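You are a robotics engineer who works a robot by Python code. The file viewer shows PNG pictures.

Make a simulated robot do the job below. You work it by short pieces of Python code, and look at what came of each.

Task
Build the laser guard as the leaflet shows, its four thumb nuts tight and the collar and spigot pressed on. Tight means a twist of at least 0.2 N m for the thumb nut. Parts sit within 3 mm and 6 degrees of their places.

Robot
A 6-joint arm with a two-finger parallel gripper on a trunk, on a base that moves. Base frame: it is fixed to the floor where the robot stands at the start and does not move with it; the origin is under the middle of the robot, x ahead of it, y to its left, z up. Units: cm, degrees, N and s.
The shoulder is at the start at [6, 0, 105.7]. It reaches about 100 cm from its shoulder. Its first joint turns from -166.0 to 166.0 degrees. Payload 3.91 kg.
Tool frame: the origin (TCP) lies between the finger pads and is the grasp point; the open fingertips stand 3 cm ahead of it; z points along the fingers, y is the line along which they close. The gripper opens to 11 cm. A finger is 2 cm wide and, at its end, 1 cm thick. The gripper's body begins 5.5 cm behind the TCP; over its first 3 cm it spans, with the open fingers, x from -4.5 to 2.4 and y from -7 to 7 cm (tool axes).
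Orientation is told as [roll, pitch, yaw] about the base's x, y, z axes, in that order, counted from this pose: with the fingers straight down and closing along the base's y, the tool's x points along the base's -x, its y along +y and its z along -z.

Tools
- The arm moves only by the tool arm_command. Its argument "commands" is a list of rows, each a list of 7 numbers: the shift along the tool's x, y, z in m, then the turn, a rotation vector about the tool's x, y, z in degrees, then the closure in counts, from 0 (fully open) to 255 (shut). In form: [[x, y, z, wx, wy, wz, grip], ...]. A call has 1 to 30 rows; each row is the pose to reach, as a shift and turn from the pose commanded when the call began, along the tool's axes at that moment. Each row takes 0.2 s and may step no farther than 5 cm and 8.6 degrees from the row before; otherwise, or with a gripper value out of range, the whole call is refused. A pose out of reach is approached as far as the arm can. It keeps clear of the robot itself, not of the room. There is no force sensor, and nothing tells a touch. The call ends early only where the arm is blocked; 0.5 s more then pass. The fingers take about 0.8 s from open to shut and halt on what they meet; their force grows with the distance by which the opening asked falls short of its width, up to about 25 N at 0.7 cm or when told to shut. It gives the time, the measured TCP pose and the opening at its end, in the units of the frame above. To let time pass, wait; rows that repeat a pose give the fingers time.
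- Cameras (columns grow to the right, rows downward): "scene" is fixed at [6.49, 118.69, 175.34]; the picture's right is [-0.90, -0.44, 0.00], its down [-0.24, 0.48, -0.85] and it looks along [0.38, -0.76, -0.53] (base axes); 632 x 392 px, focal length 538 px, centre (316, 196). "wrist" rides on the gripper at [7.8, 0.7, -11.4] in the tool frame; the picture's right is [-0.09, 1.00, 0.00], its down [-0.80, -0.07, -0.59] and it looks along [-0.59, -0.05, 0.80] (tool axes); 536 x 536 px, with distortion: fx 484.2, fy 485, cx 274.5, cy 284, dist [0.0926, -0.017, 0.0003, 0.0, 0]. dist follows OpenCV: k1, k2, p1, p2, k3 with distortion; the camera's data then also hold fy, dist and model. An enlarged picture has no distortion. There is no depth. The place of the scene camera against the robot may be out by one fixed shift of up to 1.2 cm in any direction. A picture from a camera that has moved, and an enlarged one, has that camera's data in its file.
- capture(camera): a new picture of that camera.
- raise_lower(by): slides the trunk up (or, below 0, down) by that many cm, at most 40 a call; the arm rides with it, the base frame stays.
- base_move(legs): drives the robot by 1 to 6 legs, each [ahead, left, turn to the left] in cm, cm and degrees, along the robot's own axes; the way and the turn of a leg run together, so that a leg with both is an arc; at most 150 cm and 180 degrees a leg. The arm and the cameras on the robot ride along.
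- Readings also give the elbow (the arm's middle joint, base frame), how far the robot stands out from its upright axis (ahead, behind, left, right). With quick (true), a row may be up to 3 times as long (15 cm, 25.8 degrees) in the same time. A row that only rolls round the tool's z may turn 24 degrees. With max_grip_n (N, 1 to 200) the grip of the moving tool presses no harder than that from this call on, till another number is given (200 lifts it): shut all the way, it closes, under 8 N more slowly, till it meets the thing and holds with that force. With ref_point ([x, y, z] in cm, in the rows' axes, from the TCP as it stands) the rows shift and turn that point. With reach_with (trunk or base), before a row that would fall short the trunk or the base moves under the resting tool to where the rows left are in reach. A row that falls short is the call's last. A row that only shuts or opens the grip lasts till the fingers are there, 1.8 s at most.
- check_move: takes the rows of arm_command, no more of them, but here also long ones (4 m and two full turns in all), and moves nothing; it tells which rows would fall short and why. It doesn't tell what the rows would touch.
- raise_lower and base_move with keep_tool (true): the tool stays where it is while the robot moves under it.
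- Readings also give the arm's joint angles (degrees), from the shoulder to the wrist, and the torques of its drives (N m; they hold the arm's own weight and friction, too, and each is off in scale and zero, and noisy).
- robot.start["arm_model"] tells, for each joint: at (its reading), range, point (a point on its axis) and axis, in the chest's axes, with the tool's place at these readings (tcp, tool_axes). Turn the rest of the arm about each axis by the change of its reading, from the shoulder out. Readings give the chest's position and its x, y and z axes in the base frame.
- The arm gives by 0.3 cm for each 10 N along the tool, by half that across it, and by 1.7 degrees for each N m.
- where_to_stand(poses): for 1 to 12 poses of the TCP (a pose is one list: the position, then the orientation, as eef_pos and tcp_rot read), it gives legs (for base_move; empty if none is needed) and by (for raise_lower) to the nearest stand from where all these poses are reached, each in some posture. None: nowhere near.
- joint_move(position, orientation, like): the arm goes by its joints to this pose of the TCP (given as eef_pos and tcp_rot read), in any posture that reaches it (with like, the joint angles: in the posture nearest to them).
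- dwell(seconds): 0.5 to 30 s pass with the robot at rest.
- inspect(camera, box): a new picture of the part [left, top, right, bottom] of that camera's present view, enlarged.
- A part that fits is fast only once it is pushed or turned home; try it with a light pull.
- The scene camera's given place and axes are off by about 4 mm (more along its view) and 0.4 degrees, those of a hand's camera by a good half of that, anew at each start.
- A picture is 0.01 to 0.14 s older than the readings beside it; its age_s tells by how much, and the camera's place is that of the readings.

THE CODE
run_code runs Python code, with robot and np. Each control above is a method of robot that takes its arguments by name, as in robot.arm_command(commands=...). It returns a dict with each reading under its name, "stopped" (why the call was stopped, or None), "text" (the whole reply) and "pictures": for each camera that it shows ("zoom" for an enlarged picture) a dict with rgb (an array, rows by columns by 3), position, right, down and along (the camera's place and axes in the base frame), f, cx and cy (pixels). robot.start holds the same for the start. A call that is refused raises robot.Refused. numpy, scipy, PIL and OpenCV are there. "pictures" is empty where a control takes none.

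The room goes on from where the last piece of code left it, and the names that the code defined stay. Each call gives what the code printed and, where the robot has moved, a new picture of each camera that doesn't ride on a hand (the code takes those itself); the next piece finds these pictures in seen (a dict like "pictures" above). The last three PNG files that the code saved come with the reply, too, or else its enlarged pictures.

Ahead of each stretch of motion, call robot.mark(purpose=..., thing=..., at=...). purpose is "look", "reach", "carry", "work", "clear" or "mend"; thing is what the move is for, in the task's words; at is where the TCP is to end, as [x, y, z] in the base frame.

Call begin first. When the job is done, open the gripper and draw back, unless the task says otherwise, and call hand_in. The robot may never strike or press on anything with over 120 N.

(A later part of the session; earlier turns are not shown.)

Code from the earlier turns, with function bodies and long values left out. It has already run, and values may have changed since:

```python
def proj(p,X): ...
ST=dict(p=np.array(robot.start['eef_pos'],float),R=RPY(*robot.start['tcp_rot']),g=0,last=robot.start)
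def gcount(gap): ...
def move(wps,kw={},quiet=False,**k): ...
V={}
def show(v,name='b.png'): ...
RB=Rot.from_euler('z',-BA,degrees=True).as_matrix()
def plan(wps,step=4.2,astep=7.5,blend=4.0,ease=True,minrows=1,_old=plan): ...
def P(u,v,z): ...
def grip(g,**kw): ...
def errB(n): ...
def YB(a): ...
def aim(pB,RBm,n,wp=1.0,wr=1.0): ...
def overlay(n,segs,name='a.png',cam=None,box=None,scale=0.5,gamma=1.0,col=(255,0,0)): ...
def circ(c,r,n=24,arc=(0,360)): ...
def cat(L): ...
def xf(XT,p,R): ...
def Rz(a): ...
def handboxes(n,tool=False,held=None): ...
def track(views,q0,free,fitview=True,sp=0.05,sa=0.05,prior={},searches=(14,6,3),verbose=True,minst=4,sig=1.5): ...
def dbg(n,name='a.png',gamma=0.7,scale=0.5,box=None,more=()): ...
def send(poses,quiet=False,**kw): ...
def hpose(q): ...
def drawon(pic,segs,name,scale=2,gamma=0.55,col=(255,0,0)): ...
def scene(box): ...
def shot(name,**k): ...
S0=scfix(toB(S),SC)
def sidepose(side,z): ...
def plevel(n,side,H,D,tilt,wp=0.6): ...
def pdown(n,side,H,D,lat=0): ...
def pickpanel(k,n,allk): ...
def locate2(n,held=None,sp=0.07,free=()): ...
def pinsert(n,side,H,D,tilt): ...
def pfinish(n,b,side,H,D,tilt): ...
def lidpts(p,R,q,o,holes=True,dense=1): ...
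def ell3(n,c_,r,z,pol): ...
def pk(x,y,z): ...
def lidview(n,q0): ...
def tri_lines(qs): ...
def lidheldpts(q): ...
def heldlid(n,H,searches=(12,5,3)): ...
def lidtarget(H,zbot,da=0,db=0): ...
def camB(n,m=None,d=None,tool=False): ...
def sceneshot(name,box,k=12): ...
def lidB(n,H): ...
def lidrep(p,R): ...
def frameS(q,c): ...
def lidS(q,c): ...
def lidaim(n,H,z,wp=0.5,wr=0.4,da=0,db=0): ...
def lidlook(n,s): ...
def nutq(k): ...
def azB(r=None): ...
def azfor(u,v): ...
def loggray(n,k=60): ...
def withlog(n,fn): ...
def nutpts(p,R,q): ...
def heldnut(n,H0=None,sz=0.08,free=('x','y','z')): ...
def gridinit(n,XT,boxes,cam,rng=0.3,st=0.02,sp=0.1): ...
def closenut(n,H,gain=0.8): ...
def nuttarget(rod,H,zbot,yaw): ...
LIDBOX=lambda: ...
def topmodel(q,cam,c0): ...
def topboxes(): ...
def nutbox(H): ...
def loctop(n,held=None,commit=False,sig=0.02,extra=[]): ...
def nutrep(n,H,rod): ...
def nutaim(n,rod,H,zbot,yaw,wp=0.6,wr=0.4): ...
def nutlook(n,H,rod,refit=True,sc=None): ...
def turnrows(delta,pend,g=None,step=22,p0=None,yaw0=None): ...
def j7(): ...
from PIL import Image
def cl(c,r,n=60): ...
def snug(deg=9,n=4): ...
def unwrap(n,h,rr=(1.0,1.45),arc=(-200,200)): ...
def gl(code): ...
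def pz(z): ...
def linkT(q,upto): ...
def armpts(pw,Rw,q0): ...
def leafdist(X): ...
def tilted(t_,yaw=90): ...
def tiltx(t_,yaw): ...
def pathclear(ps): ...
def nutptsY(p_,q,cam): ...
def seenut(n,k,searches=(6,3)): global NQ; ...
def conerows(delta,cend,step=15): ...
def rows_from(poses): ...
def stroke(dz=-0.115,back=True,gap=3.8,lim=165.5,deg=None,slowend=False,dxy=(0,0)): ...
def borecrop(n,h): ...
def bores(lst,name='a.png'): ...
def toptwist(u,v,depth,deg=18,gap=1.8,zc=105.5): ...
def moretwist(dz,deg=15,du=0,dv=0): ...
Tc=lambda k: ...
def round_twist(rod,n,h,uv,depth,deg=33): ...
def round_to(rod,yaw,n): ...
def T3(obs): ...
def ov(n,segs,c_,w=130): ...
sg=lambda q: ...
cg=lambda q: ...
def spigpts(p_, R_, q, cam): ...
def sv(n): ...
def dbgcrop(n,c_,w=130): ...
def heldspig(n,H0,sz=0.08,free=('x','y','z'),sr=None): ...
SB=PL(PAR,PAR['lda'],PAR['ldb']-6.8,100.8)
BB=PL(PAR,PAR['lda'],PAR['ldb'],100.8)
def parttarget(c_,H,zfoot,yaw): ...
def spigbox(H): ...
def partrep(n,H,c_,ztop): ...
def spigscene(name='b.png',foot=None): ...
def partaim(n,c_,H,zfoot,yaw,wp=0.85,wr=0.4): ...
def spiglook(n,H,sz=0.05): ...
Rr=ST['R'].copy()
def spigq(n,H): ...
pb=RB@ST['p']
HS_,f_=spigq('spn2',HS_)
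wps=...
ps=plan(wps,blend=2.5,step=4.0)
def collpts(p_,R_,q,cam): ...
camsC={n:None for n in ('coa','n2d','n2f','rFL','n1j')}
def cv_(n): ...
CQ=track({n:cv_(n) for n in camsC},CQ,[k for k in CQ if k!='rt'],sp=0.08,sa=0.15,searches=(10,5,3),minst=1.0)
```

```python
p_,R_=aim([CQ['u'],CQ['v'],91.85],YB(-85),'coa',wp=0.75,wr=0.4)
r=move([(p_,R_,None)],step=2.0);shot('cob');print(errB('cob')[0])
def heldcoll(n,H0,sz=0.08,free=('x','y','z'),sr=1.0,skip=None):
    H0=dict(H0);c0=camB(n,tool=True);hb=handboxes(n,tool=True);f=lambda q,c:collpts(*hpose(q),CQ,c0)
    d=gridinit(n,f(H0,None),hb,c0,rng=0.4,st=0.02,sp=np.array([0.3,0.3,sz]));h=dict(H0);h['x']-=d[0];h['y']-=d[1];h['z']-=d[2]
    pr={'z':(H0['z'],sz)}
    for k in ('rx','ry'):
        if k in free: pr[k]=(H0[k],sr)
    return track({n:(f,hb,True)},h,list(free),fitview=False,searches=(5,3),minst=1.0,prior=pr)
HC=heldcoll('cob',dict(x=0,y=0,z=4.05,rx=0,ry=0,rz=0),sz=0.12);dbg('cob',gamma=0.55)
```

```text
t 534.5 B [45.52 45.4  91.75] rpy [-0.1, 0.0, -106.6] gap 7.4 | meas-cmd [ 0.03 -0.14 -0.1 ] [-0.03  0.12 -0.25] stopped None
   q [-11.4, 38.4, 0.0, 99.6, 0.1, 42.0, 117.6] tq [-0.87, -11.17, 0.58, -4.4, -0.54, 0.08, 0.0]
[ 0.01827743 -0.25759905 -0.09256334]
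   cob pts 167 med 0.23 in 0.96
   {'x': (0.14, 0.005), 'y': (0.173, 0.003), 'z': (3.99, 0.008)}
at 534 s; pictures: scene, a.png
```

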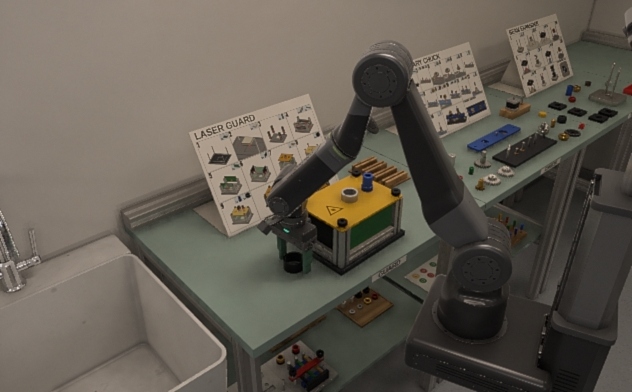

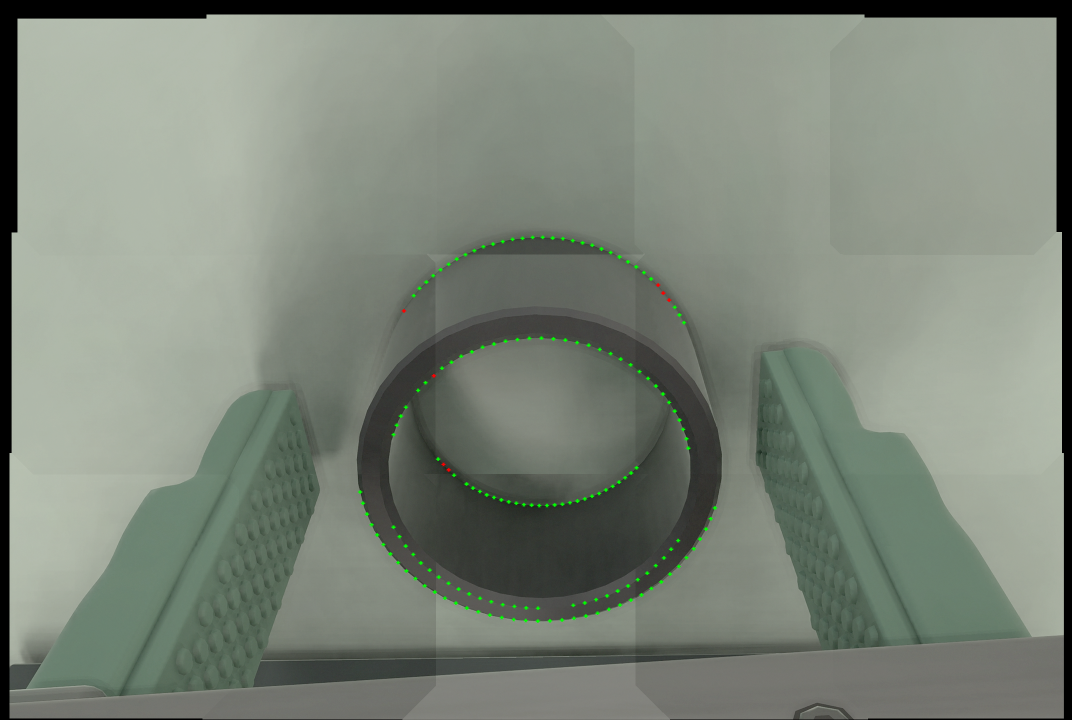

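```python
r=grip(255);assert 5.1<r['finger_gap']<5.6
HC['y']=0.0
pt,Rt=parttarget(BB,HC,104.1,-85)
robot.mark(purpose='carry',thing='collar',at=(RB.T@parttarget(BB,HC,100.8,-85)[0]).tolist())
wps=[(P(45.55,45.7,106),None,None),(P(45.2,40,109.5),None,None),(P(pt[0],pt[1]+0.4,109.3),None,None),(RB.T@(pt-[0.1,0.0,-0.1]),RB.T@Rt,None)]
ps=plan(wps,blend=3.5);print([tuple(np.round(RB@p_,1).tolist()) for p_,_,_ in ps])
r=send(ps)
def collbox(H): return ((H['x']-2.8,-2.8,H['z']-3.05),(H['x']+2.8,2.8,H['z']+0.05))
SPB=[(SB,np.eye(3),(-1.7,-1.7,0),(1.7,1.7,4.6))]
def collscene(name='b.png'):
    c=proj(S0,BB+[0,0,2.5])[0];Zs=scene([c[0]-30,c[1]-21,c[0]+30,c[1]+16]);drawon(Zs,[],name,gamma=0.55,scale=2);return Zs
def colllook(n,H,sz=0.05):
    shot(n);H=heldcoll(n,H,sz=sz,free=('x','y','z','ry'),sr=0.5);m=[V[n]['dbg']];loctop(n,collbox(H),extra=SPB);f=partrep(n,H,BB,103.03);dbg(n,gamma=0.55,more=m);collscene();return H,f
HC,f_=colllook('coc',HC)
```

```text
t 535.7 B [45.68 45.33 91.92] rpy [-0.2, 0.0, -106.6] gap 5.29 | meas-cmd [ 0.19 -0.2   0.07] [-0.04  0.22 -0.25] stopped None
   q [-11.4, 38.6, 0.0, 99.4, 0.1, 42.1, 117.6] tq [-1.39, -10.99, 0.61, -4.1, -0.52, 0.01, 0.07]
[(45.5, 45.6, 94.0), (45.5, 45.6, 97.9), (45.5, 45.7, 101.7), (45.5, 45.1, 105.5), (45.3, 42.3, 108.1), (45.1, 38.7, 109.3), (44.9, 34.8, 109.4), (44.7, 30.9, 109.4), (44.5, 27.9, 109.3), (44.4, 27.2, 108.2)]
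t 538.7 B [ 44.63  27.12 108.21] rpy [-0.2, 0.0, -106.6] gap 5.29 | meas-cmd [ 0.25 -0.04  0.02] [-0.02  0.2  -0.2 ] stopped None
   q [12.2, 16.9, 0.0, 97.8, 0.1, 65.4, 94.0] tq [-1.33, -7.04, 0.7, -6.5, -0.78, 0.06, 0.06]
   coc pts 159 med 0.27 in 0.96
   {'x': (0.179, 0.005), 'y': (-0.007, 0.002), 'z': (3.98, 0.008), 'ry': (0.0, 0.07)}
   coc pts 54 med 0.17 in 1.0 d [-0.044  0.011 -0.046 -0.016  0.017 -0.01 ] +- [0.021 0.02  0.006]
   {'lda': (0.057, 0.019), 'ldb': (0.018, 0.019), 'la': (0.07, 0.054)}
   foot - boss top [ 0.059 -0.052  1.08 ] tilt [ 0.21 -0.01] err [ 0.184 -0.091 -0.101]
at 539 s; pictures: scene, a.png, b.png
```

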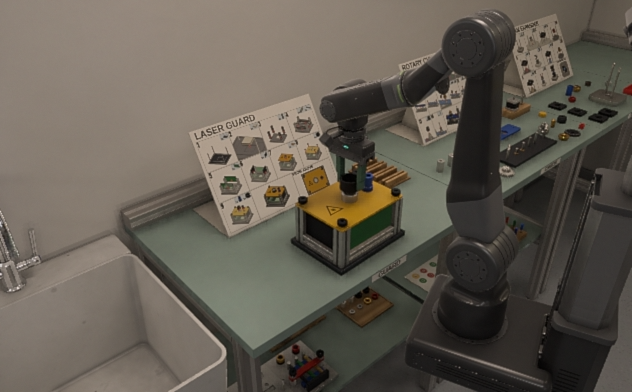

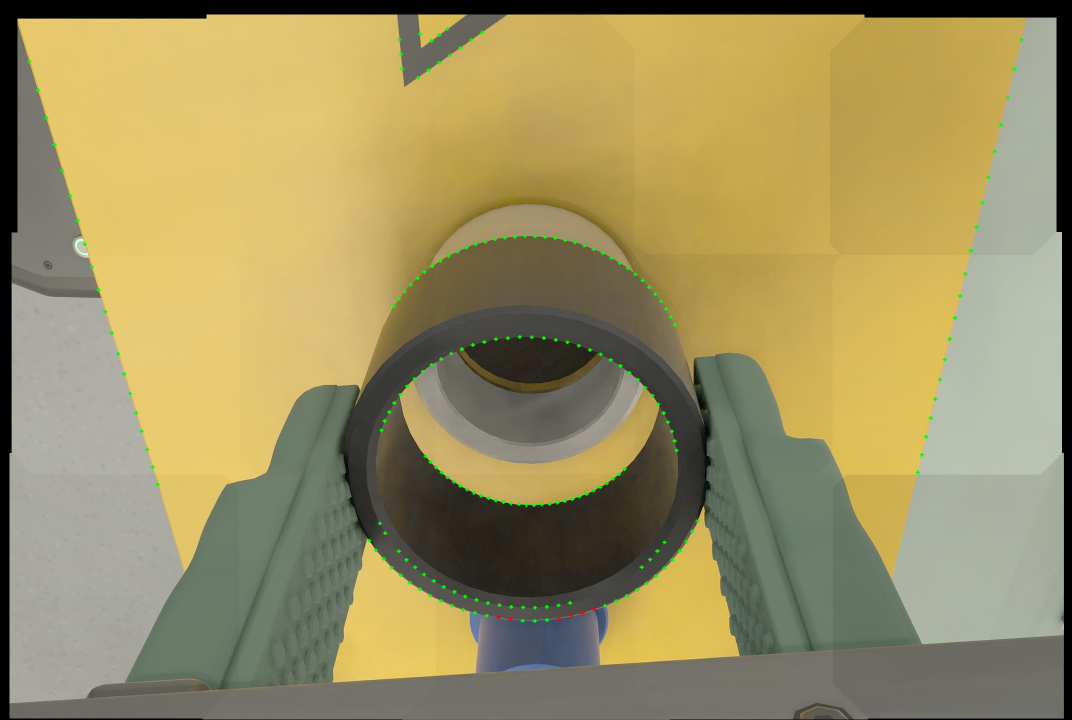

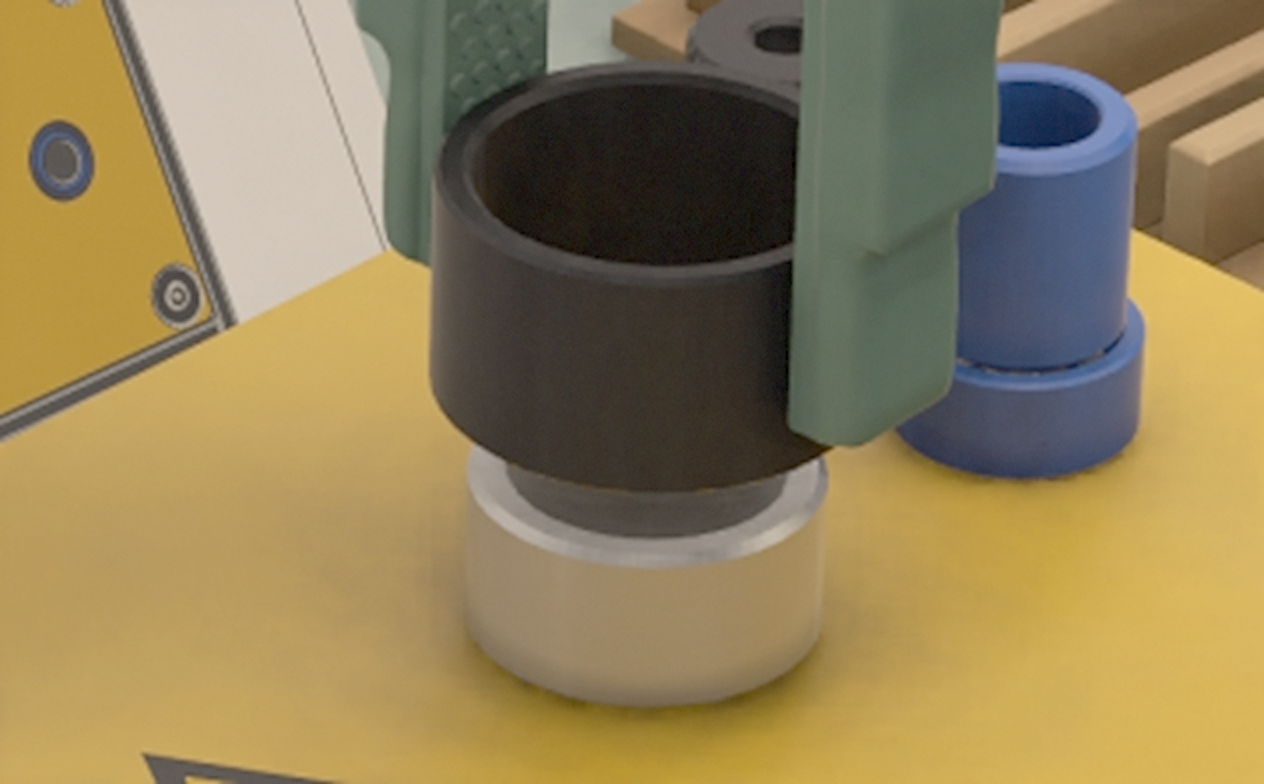

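```python
r=move([partaim('coc',BB,HC,103.22,-85,wp=0.75,wr=0.3)],step=0.6);HC,f_=colllook('cod',HC)
```

```text
t 539.6 B [ 44.51  27.02 107.13] rpy [-0.2, 0.1, -106.6] gap 5.29 | meas-cmd [ 0.16 -0.17 -0.15] [ 0.09  0.27 -0.22] stopped None
   q [12.2, 17.6, 0.0, 98.8, 0.1, 63.7, 94.0] tq [-0.96, -7.5, 0.42, -6.1, -0.64, 0.03, 0.05]
   cod pts 161 med 0.33 in 0.96
   {'x': (0.178, 0.005), 'y': (-0.008, 0.003), 'z': (3.98, 0.008), 'ry': (0.01, 0.074)}
   cod pts 60 med 0.2 in 1.0 d [ 0.029  0.129 -0.099 -0.016  0.019 -0.007] +- [0.021 0.02  0.006]
   {'lda': (0.051, 0.019), 'ldb': (0.009, 0.019), 'la': (0.064, 0.056)}
   foot - boss top [-0.004  0.037  0.099] tilt [ 0.16 -0.07] err [ 0.144 -0.034 -0.167]
at 540 s; pictures: scene, a.png, b.png
```

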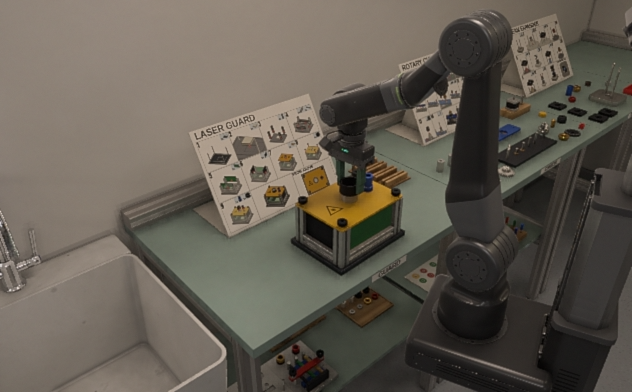

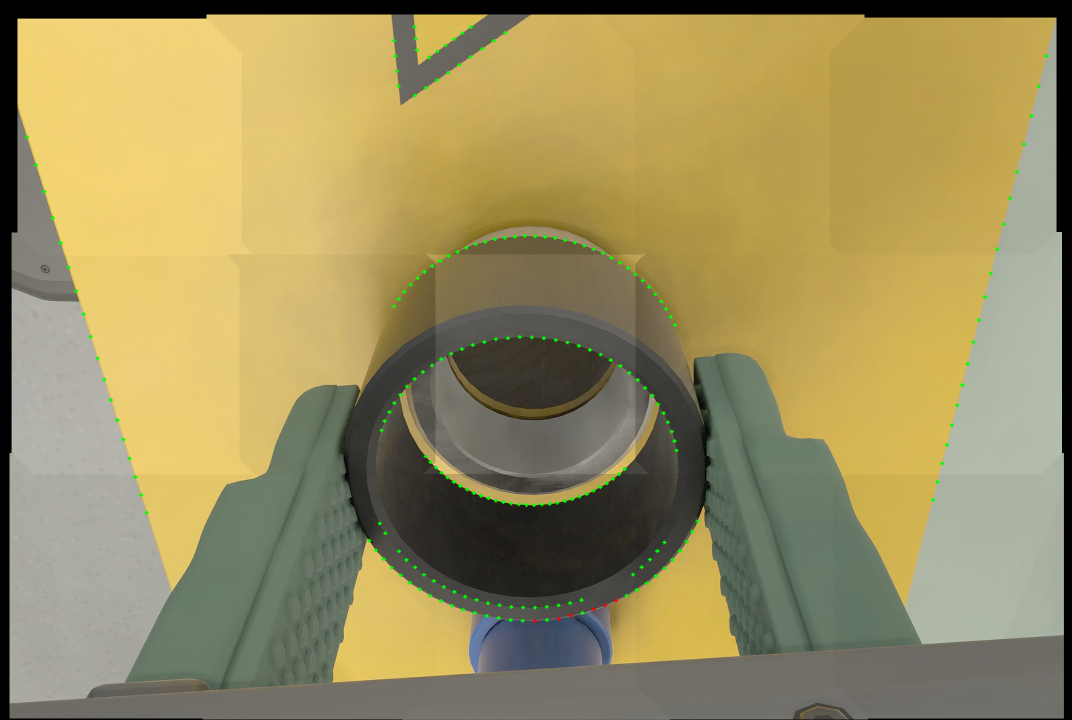

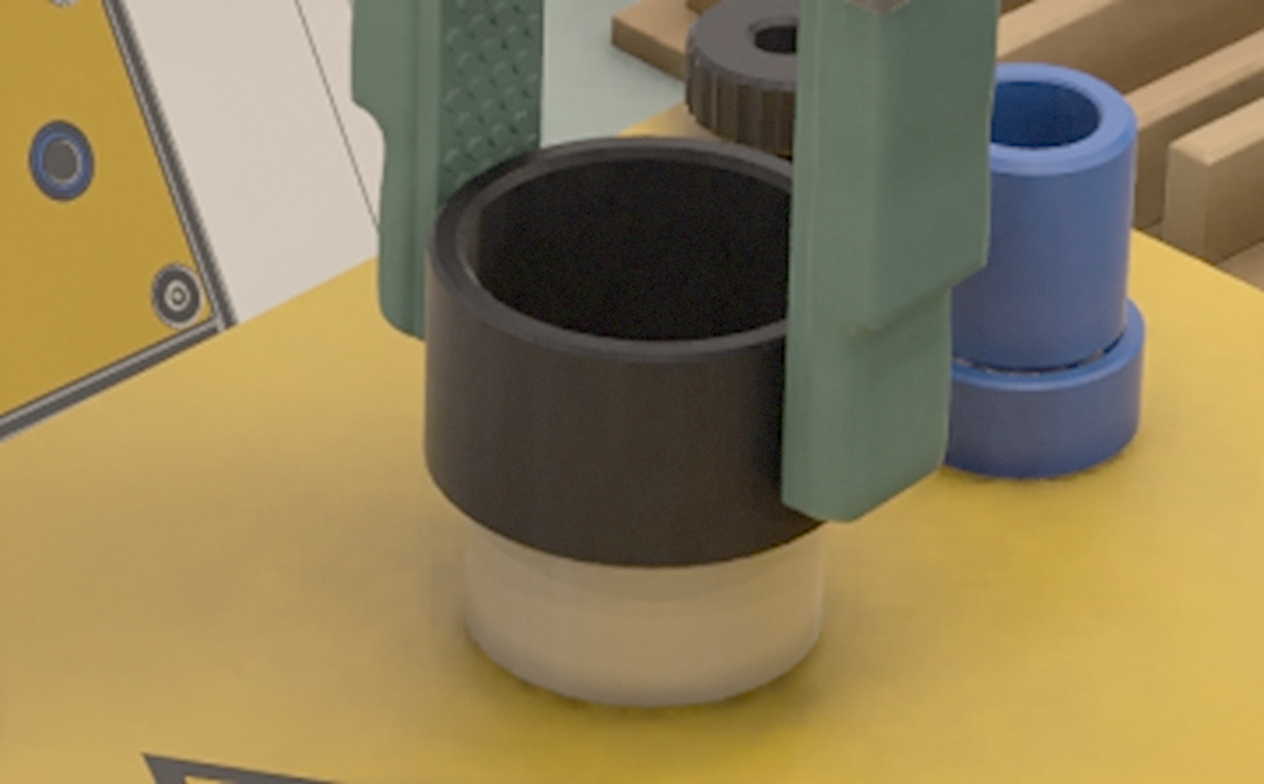

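```python
pc=RB@ST['p'];Rr=ST['R'].copy();print(pc)
robot.mark(purpose='work',thing='collar',at=P(pc[0],pc[1],104.8).tolist())
r=send([(P(pc[0],pc[1]-0.01,pc[2]-z_),Rr,255) for z_ in (0.25,0.6,1.1,1.7,2.3,2.85,3.25,3.3)]);HC,f_=colllook('coe',HC,sz=0.2)
```

```text
[ 44.35307159  27.19156513 107.27522302]
t 541.3 B [ 44.49  27.16 104.81] rpy [0.0, 0.0, -106.6] gap 5.29 | meas-cmd [ 0.13 -0.02  0.83] [ 0.    0.06 -0.22] stopped None
   q [12.1, 19.8, 0.0, 100.7, -0.1, 59.6, 94.2] tq [-1.64, -2.17, 0.52, -1.04, 0.37, -0.07, 0.04]
   coe pts 127 med 0.26 in 0.98
   {'x': (0.182, 0.006), 'y': (-0.007, 0.003), 'z': (3.969, 0.008), 'ry': (0.094, 0.085)}
   coe pts 54 med 0.24 in 1.0 d [ 0.028  0.059 -0.082 -0.009  0.025 -0.02 ] +- [0.02  0.02  0.006]
   {'lda': (0.051, 0.019), 'ldb': (0.014, 0.019), 'la': (0.095, 0.053)}
   foot - boss top [-0.006  0.038 -2.225] tilt [ 0.04 -0.06] err [ 0.134 -0.022  0.799]
at 541 s; pictures: scene, a.png, b.png
```

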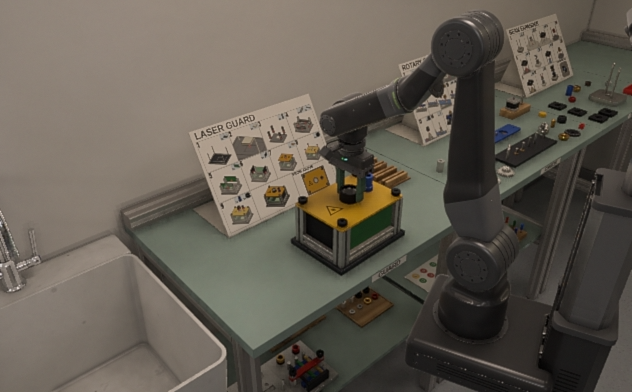

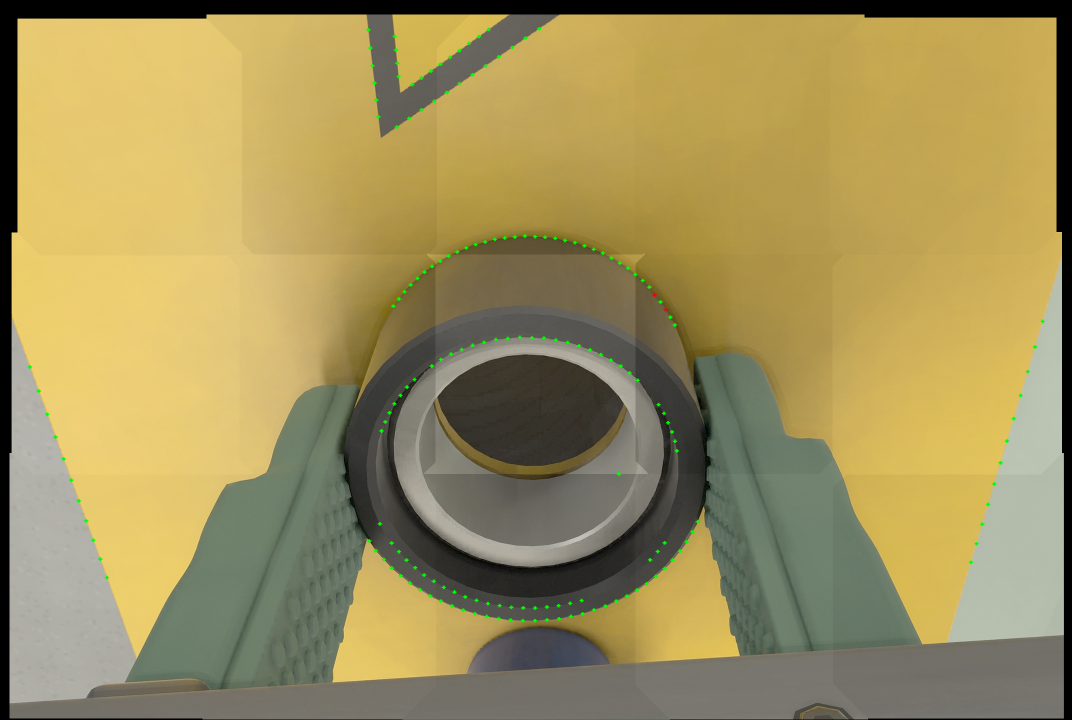

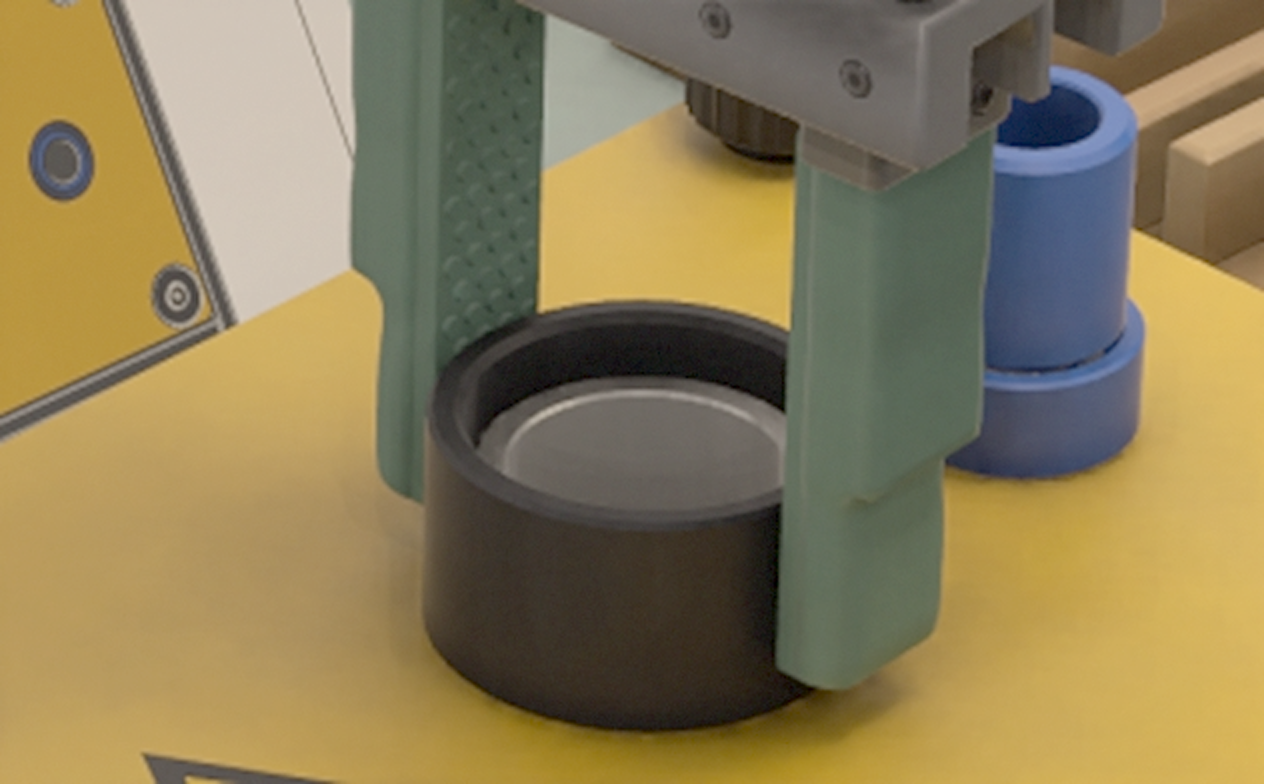

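```python
pc=RB@ST['p'];print(pc)
r=send([(P(pc[0],pc[1],z_),Rr,255) for z_ in (104.3,104.6,104.8,104.92,104.99,105.03)]);HC,f_=colllook('cof',HC,sz=0.05)
```

```text
[ 44.35307159  27.18156513 103.97522302]
t 542.6 B [ 44.5   27.13 104.84] rpy [-0.1, -0.1, -106.4] gap 5.29 | meas-cmd [ 0.15 -0.05 -0.19] [-0.11  0.15 -0.02] stopped None
   q [12.1, 19.5, 0.0, 100.7, -0.1, 59.8, 94.3] tq [-2.23, -7.86, 0.65, -6.59, -0.37, -0.21, 0.02]
   cof pts 130 med 0.23 in 0.98
   {'x': (0.183, 0.007), 'y': (-0.009, 0.003), 'z': (3.967, 0.009), 'ry': (0.105, 0.088)}
   cof pts 55 med 0.21 in 1.0 d [ 0.047  0.047 -0.097 -0.012  0.028 -0.025] +- [0.02  0.02  0.006]
   {'lda': (0.05, 0.019), 'ldb': (0.015, 0.019), 'la': (0.108, 0.053)}
   foot - boss top [ 0.006  0.002 -2.202] tilt [ 0.08 -0.03] err [ 0.15  -0.055 -0.235]
at 543 s; pictures: scene, a.png, b.png
```

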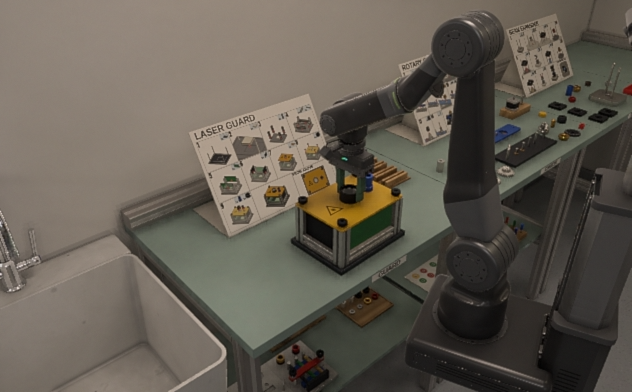

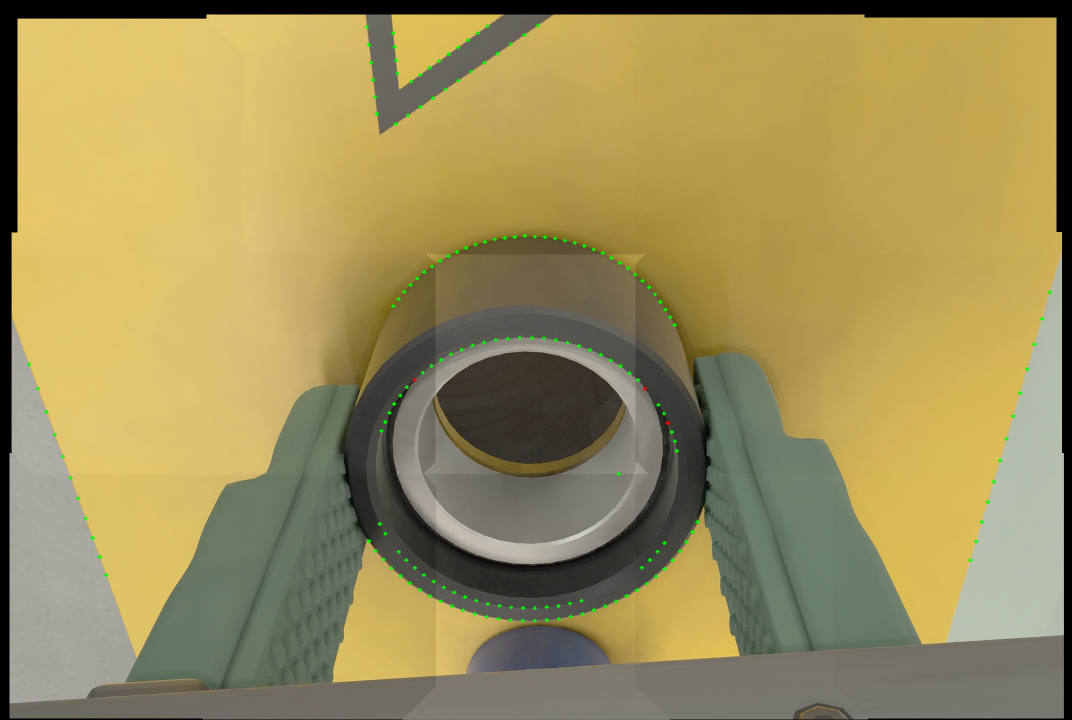

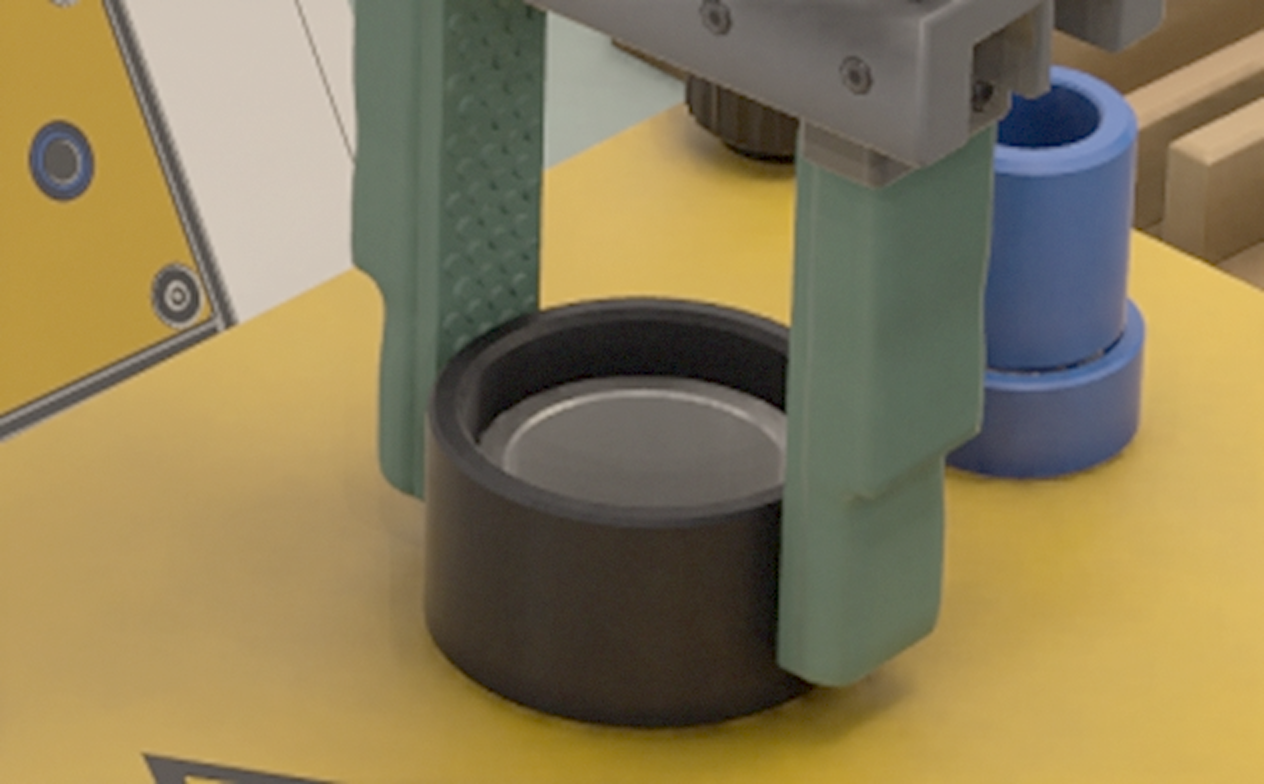

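```python
r=send([(P(pc[0],pc[1],z_),Rr,255) for z_ in (105.09,105.13)]);HC,f_=colllook('cog',HC,sz=0.05)
```

```text
t 543.1 B [ 44.5   27.13 104.84] rpy [-0.1, -0.1, -106.4] gap 5.29 | meas-cmd [ 0.15 -0.05 -0.29] [-0.11  0.15 -0.02] stopped None
   q [12.1, 19.5, 0.0, 100.8, -0.1, 59.8, 94.2] tq [-1.82, -8.61, 0.89, -7.11, -0.58, 0.08, 0.04]
   cog pts 129 med 0.27 in 0.97
   {'x': (0.183, 0.007), 'y': (-0.008, 0.003), 'z': (3.967, 0.009), 'ry': (0.105, 0.091)}
   cog pts 55 med 0.2 in 1.0 d [ 0.053  0.043 -0.088 -0.012  0.026 -0.027] +- [0.02  0.02  0.006]
   {'lda': (0.049, 0.019), 'ldb': (0.016, 0.019), 'la': (0.114, 0.053)}
   foot - boss top [ 0.008  0.003 -2.202] tilt [ 0.11 -0.03] err [ 0.153 -0.054 -0.335]
at 543 s; pictures: scene, a.png, b.png
```

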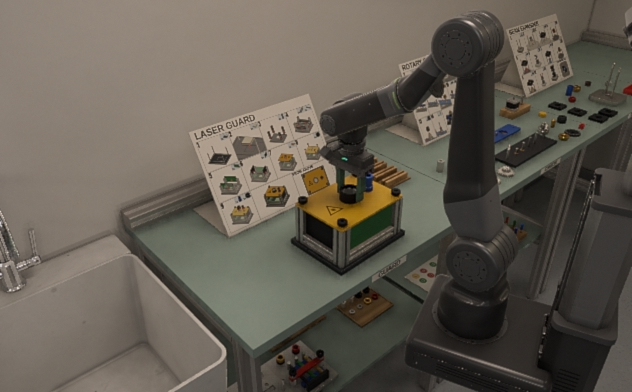

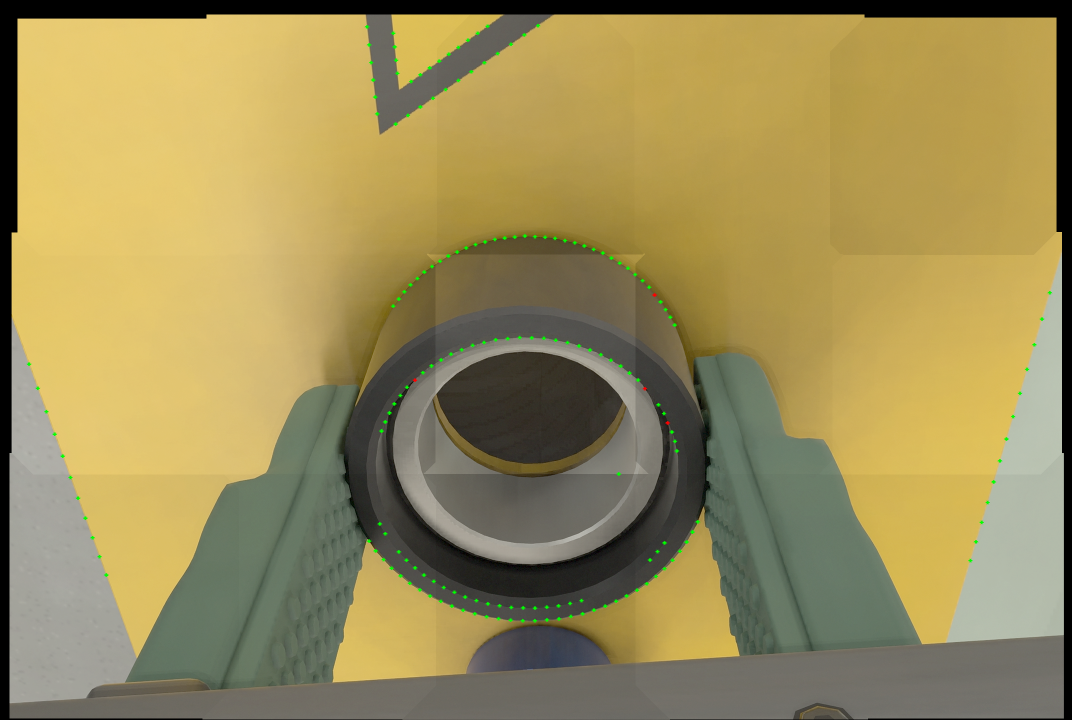

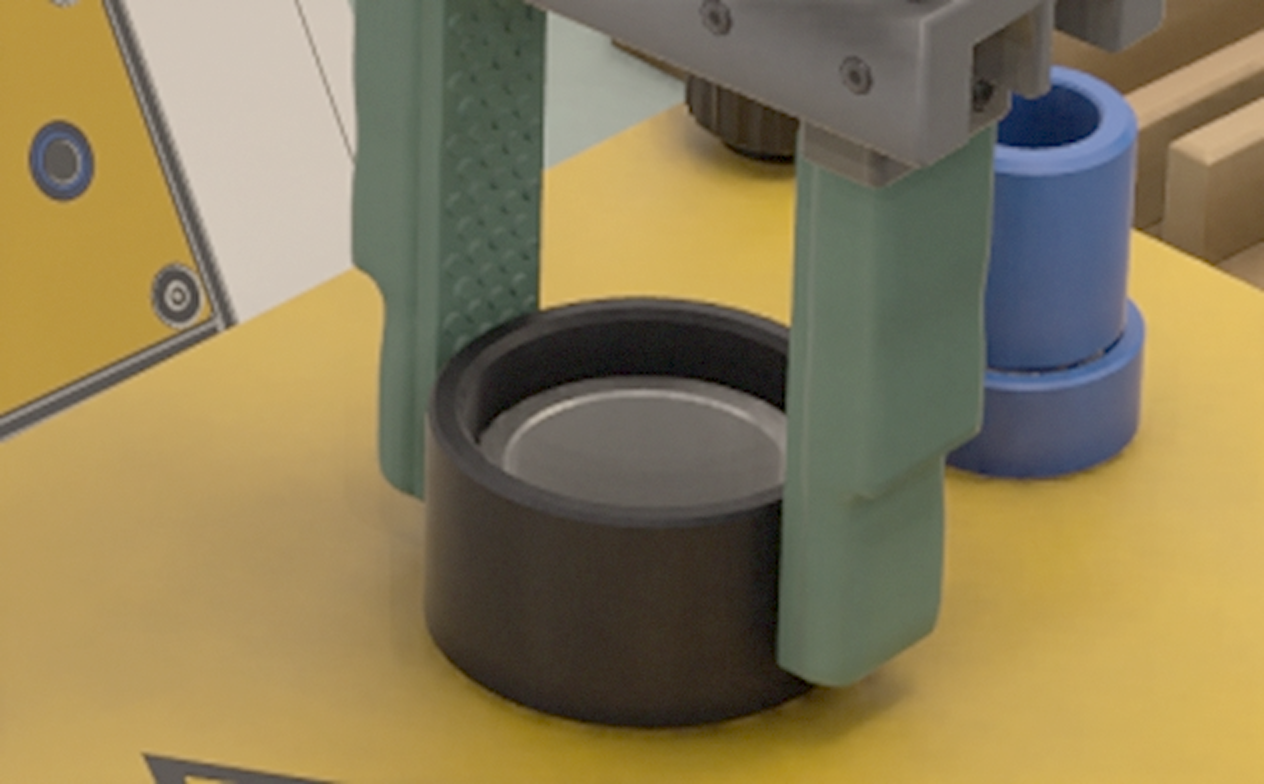

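```python
Zbefore=collscene('a.png')
robot.mark(purpose='clear',thing='collar',at=P(40,30,116).tolist())
send([(P(pc[0],pc[1],104.82),Rr,255),(P(pc[0],pc[1],104.8),Rr,gcount(7.6))]+[(P(pc[0],pc[1],104.8),Rr,gcount(7.6))]*2,quiet=True)
print(ST['last']['finger_gap'])
if ST['last']['finger_gap']<6.8: grip(gcount(7.6))
r=move([(P(pc[0],pc[1],112),None,None),(P(41,27,119),None,gcount(10.9))],blend=3)
Zafter=collscene('b.png');shot('fin1');show('fin1') if False else overlay('fin1',[],name='c.png',gamma=0.6)
```

```text
7.58
t 546.0 B [ 40.98  26.87 119.03] rpy [0.2, 0.0, -106.6] gap 10.92 | meas-cmd [-0.02 -0.13  0.03] [ 0.02 -0.14 -0.22] stopped None
   q [11.6, 6.1, 0.0, 91.0, -0.1, 82.7, 94.7] tq [-1.06, -4.43, 0.68, -7.36, -0.8, 0.16, 0.06]
at 546 s; pictures: scene, a.png, b.png, c.png
```

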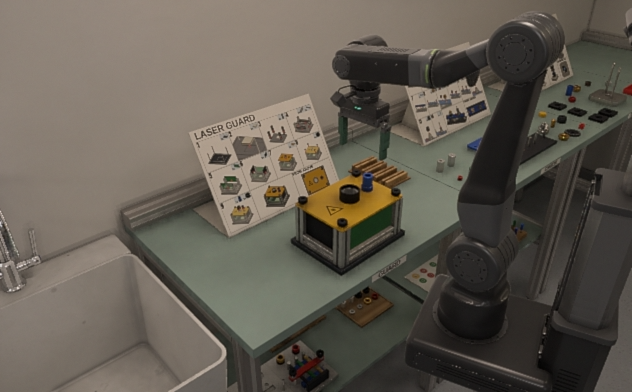

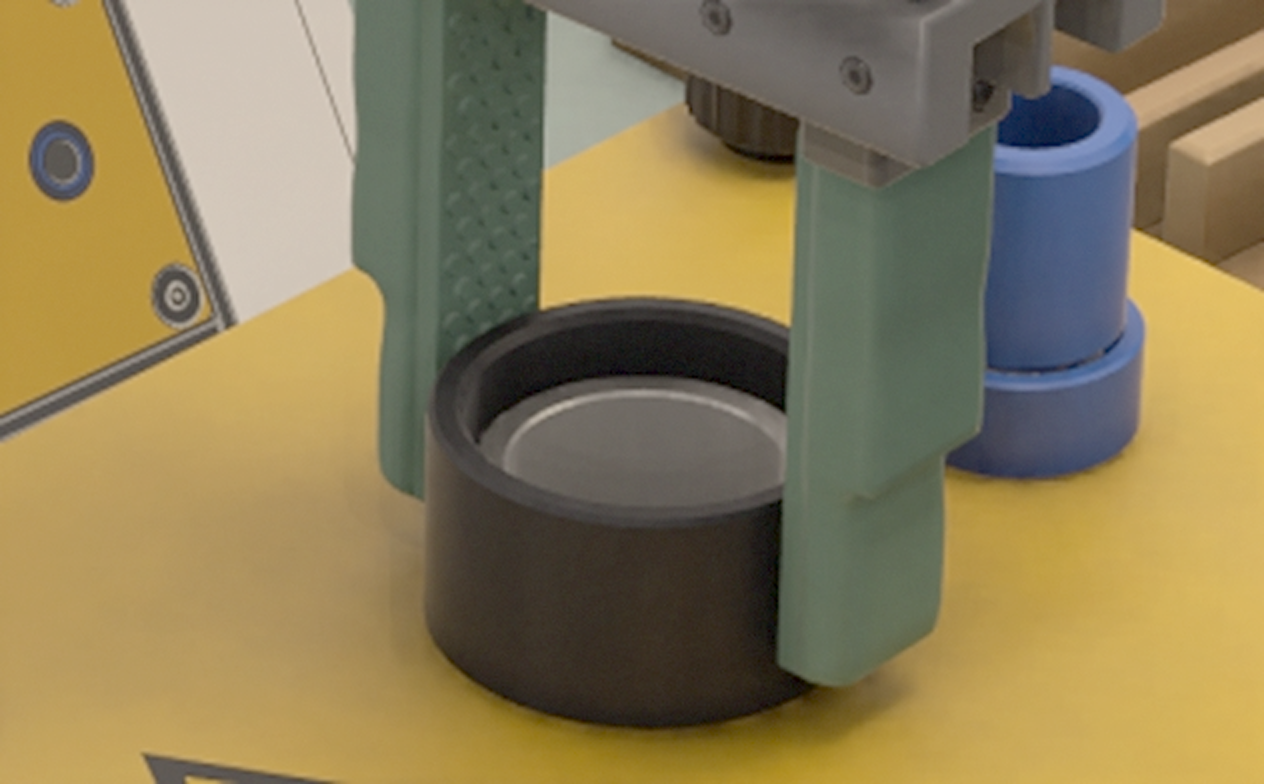

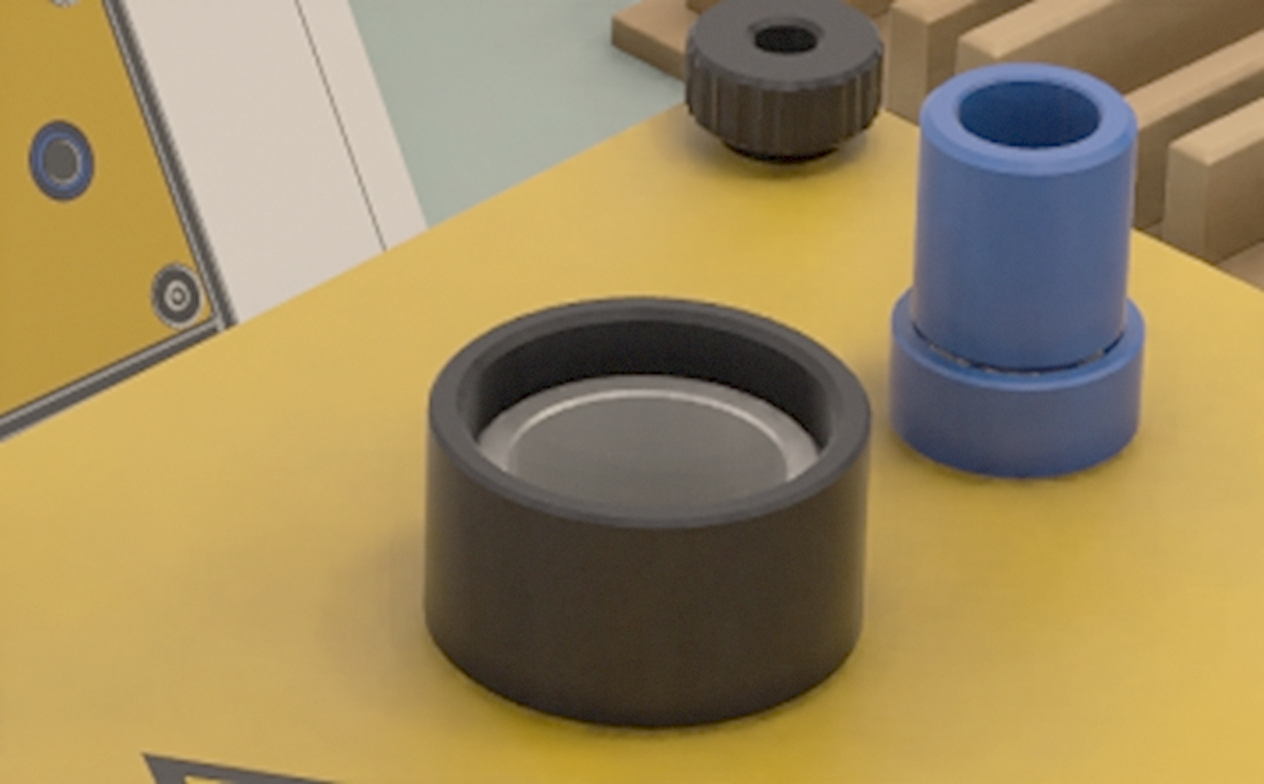

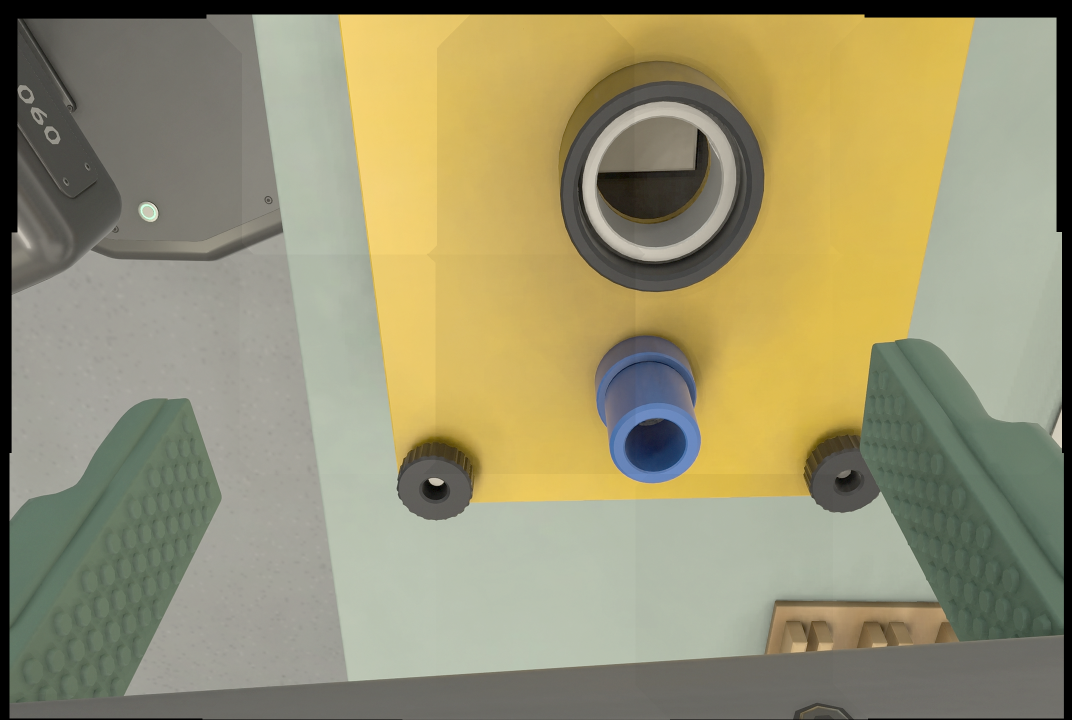

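```python
def edgey(Z,x0,x1,y0,y1,ax=0):
    g=Z['rgb'][y0:y1,x0:x1].astype(float).mean(2).mean(1-ax);d=np.abs(np.diff(g));d=np.maximum(d-0.25*d.max(),0);return round(float((d*np.arange(len(d))).sum()/d.sum()),2)
for nm,a in (('collar top back',(310,340,142,153)),('collar bottom',(310,335,355,372)),('collar left',(205,222,262,300,1)),('lid edge',(40,50,190,215)),('spigot bottom',(505,520,232,246))):
    print(nm,edgey(Zbefore,*a),edgey(Zafter,*a))
print('px per cm (vertical)',Zafter['f']/np.linalg.norm(S0['position']-BB)*0.85)
Zs=scene([280,160,420,285]);drawon(Zs,[],'a.png',gamma=0.6,scale=2.2)
Zs=scene([180,90,345,240]);drawon(Zs,[],'b.png',gamma=0.6,scale=2.2)
```

```text
collar top back 5.34 5.32
collar bottom 10.07 11.26
collar left 7.42 6.37
lid edge 6.34 6.69
spigot bottom 8.63 8.81
px per cm (vertical) 34.57513510712527
at 546 s; pictures: a.png, b.png
```

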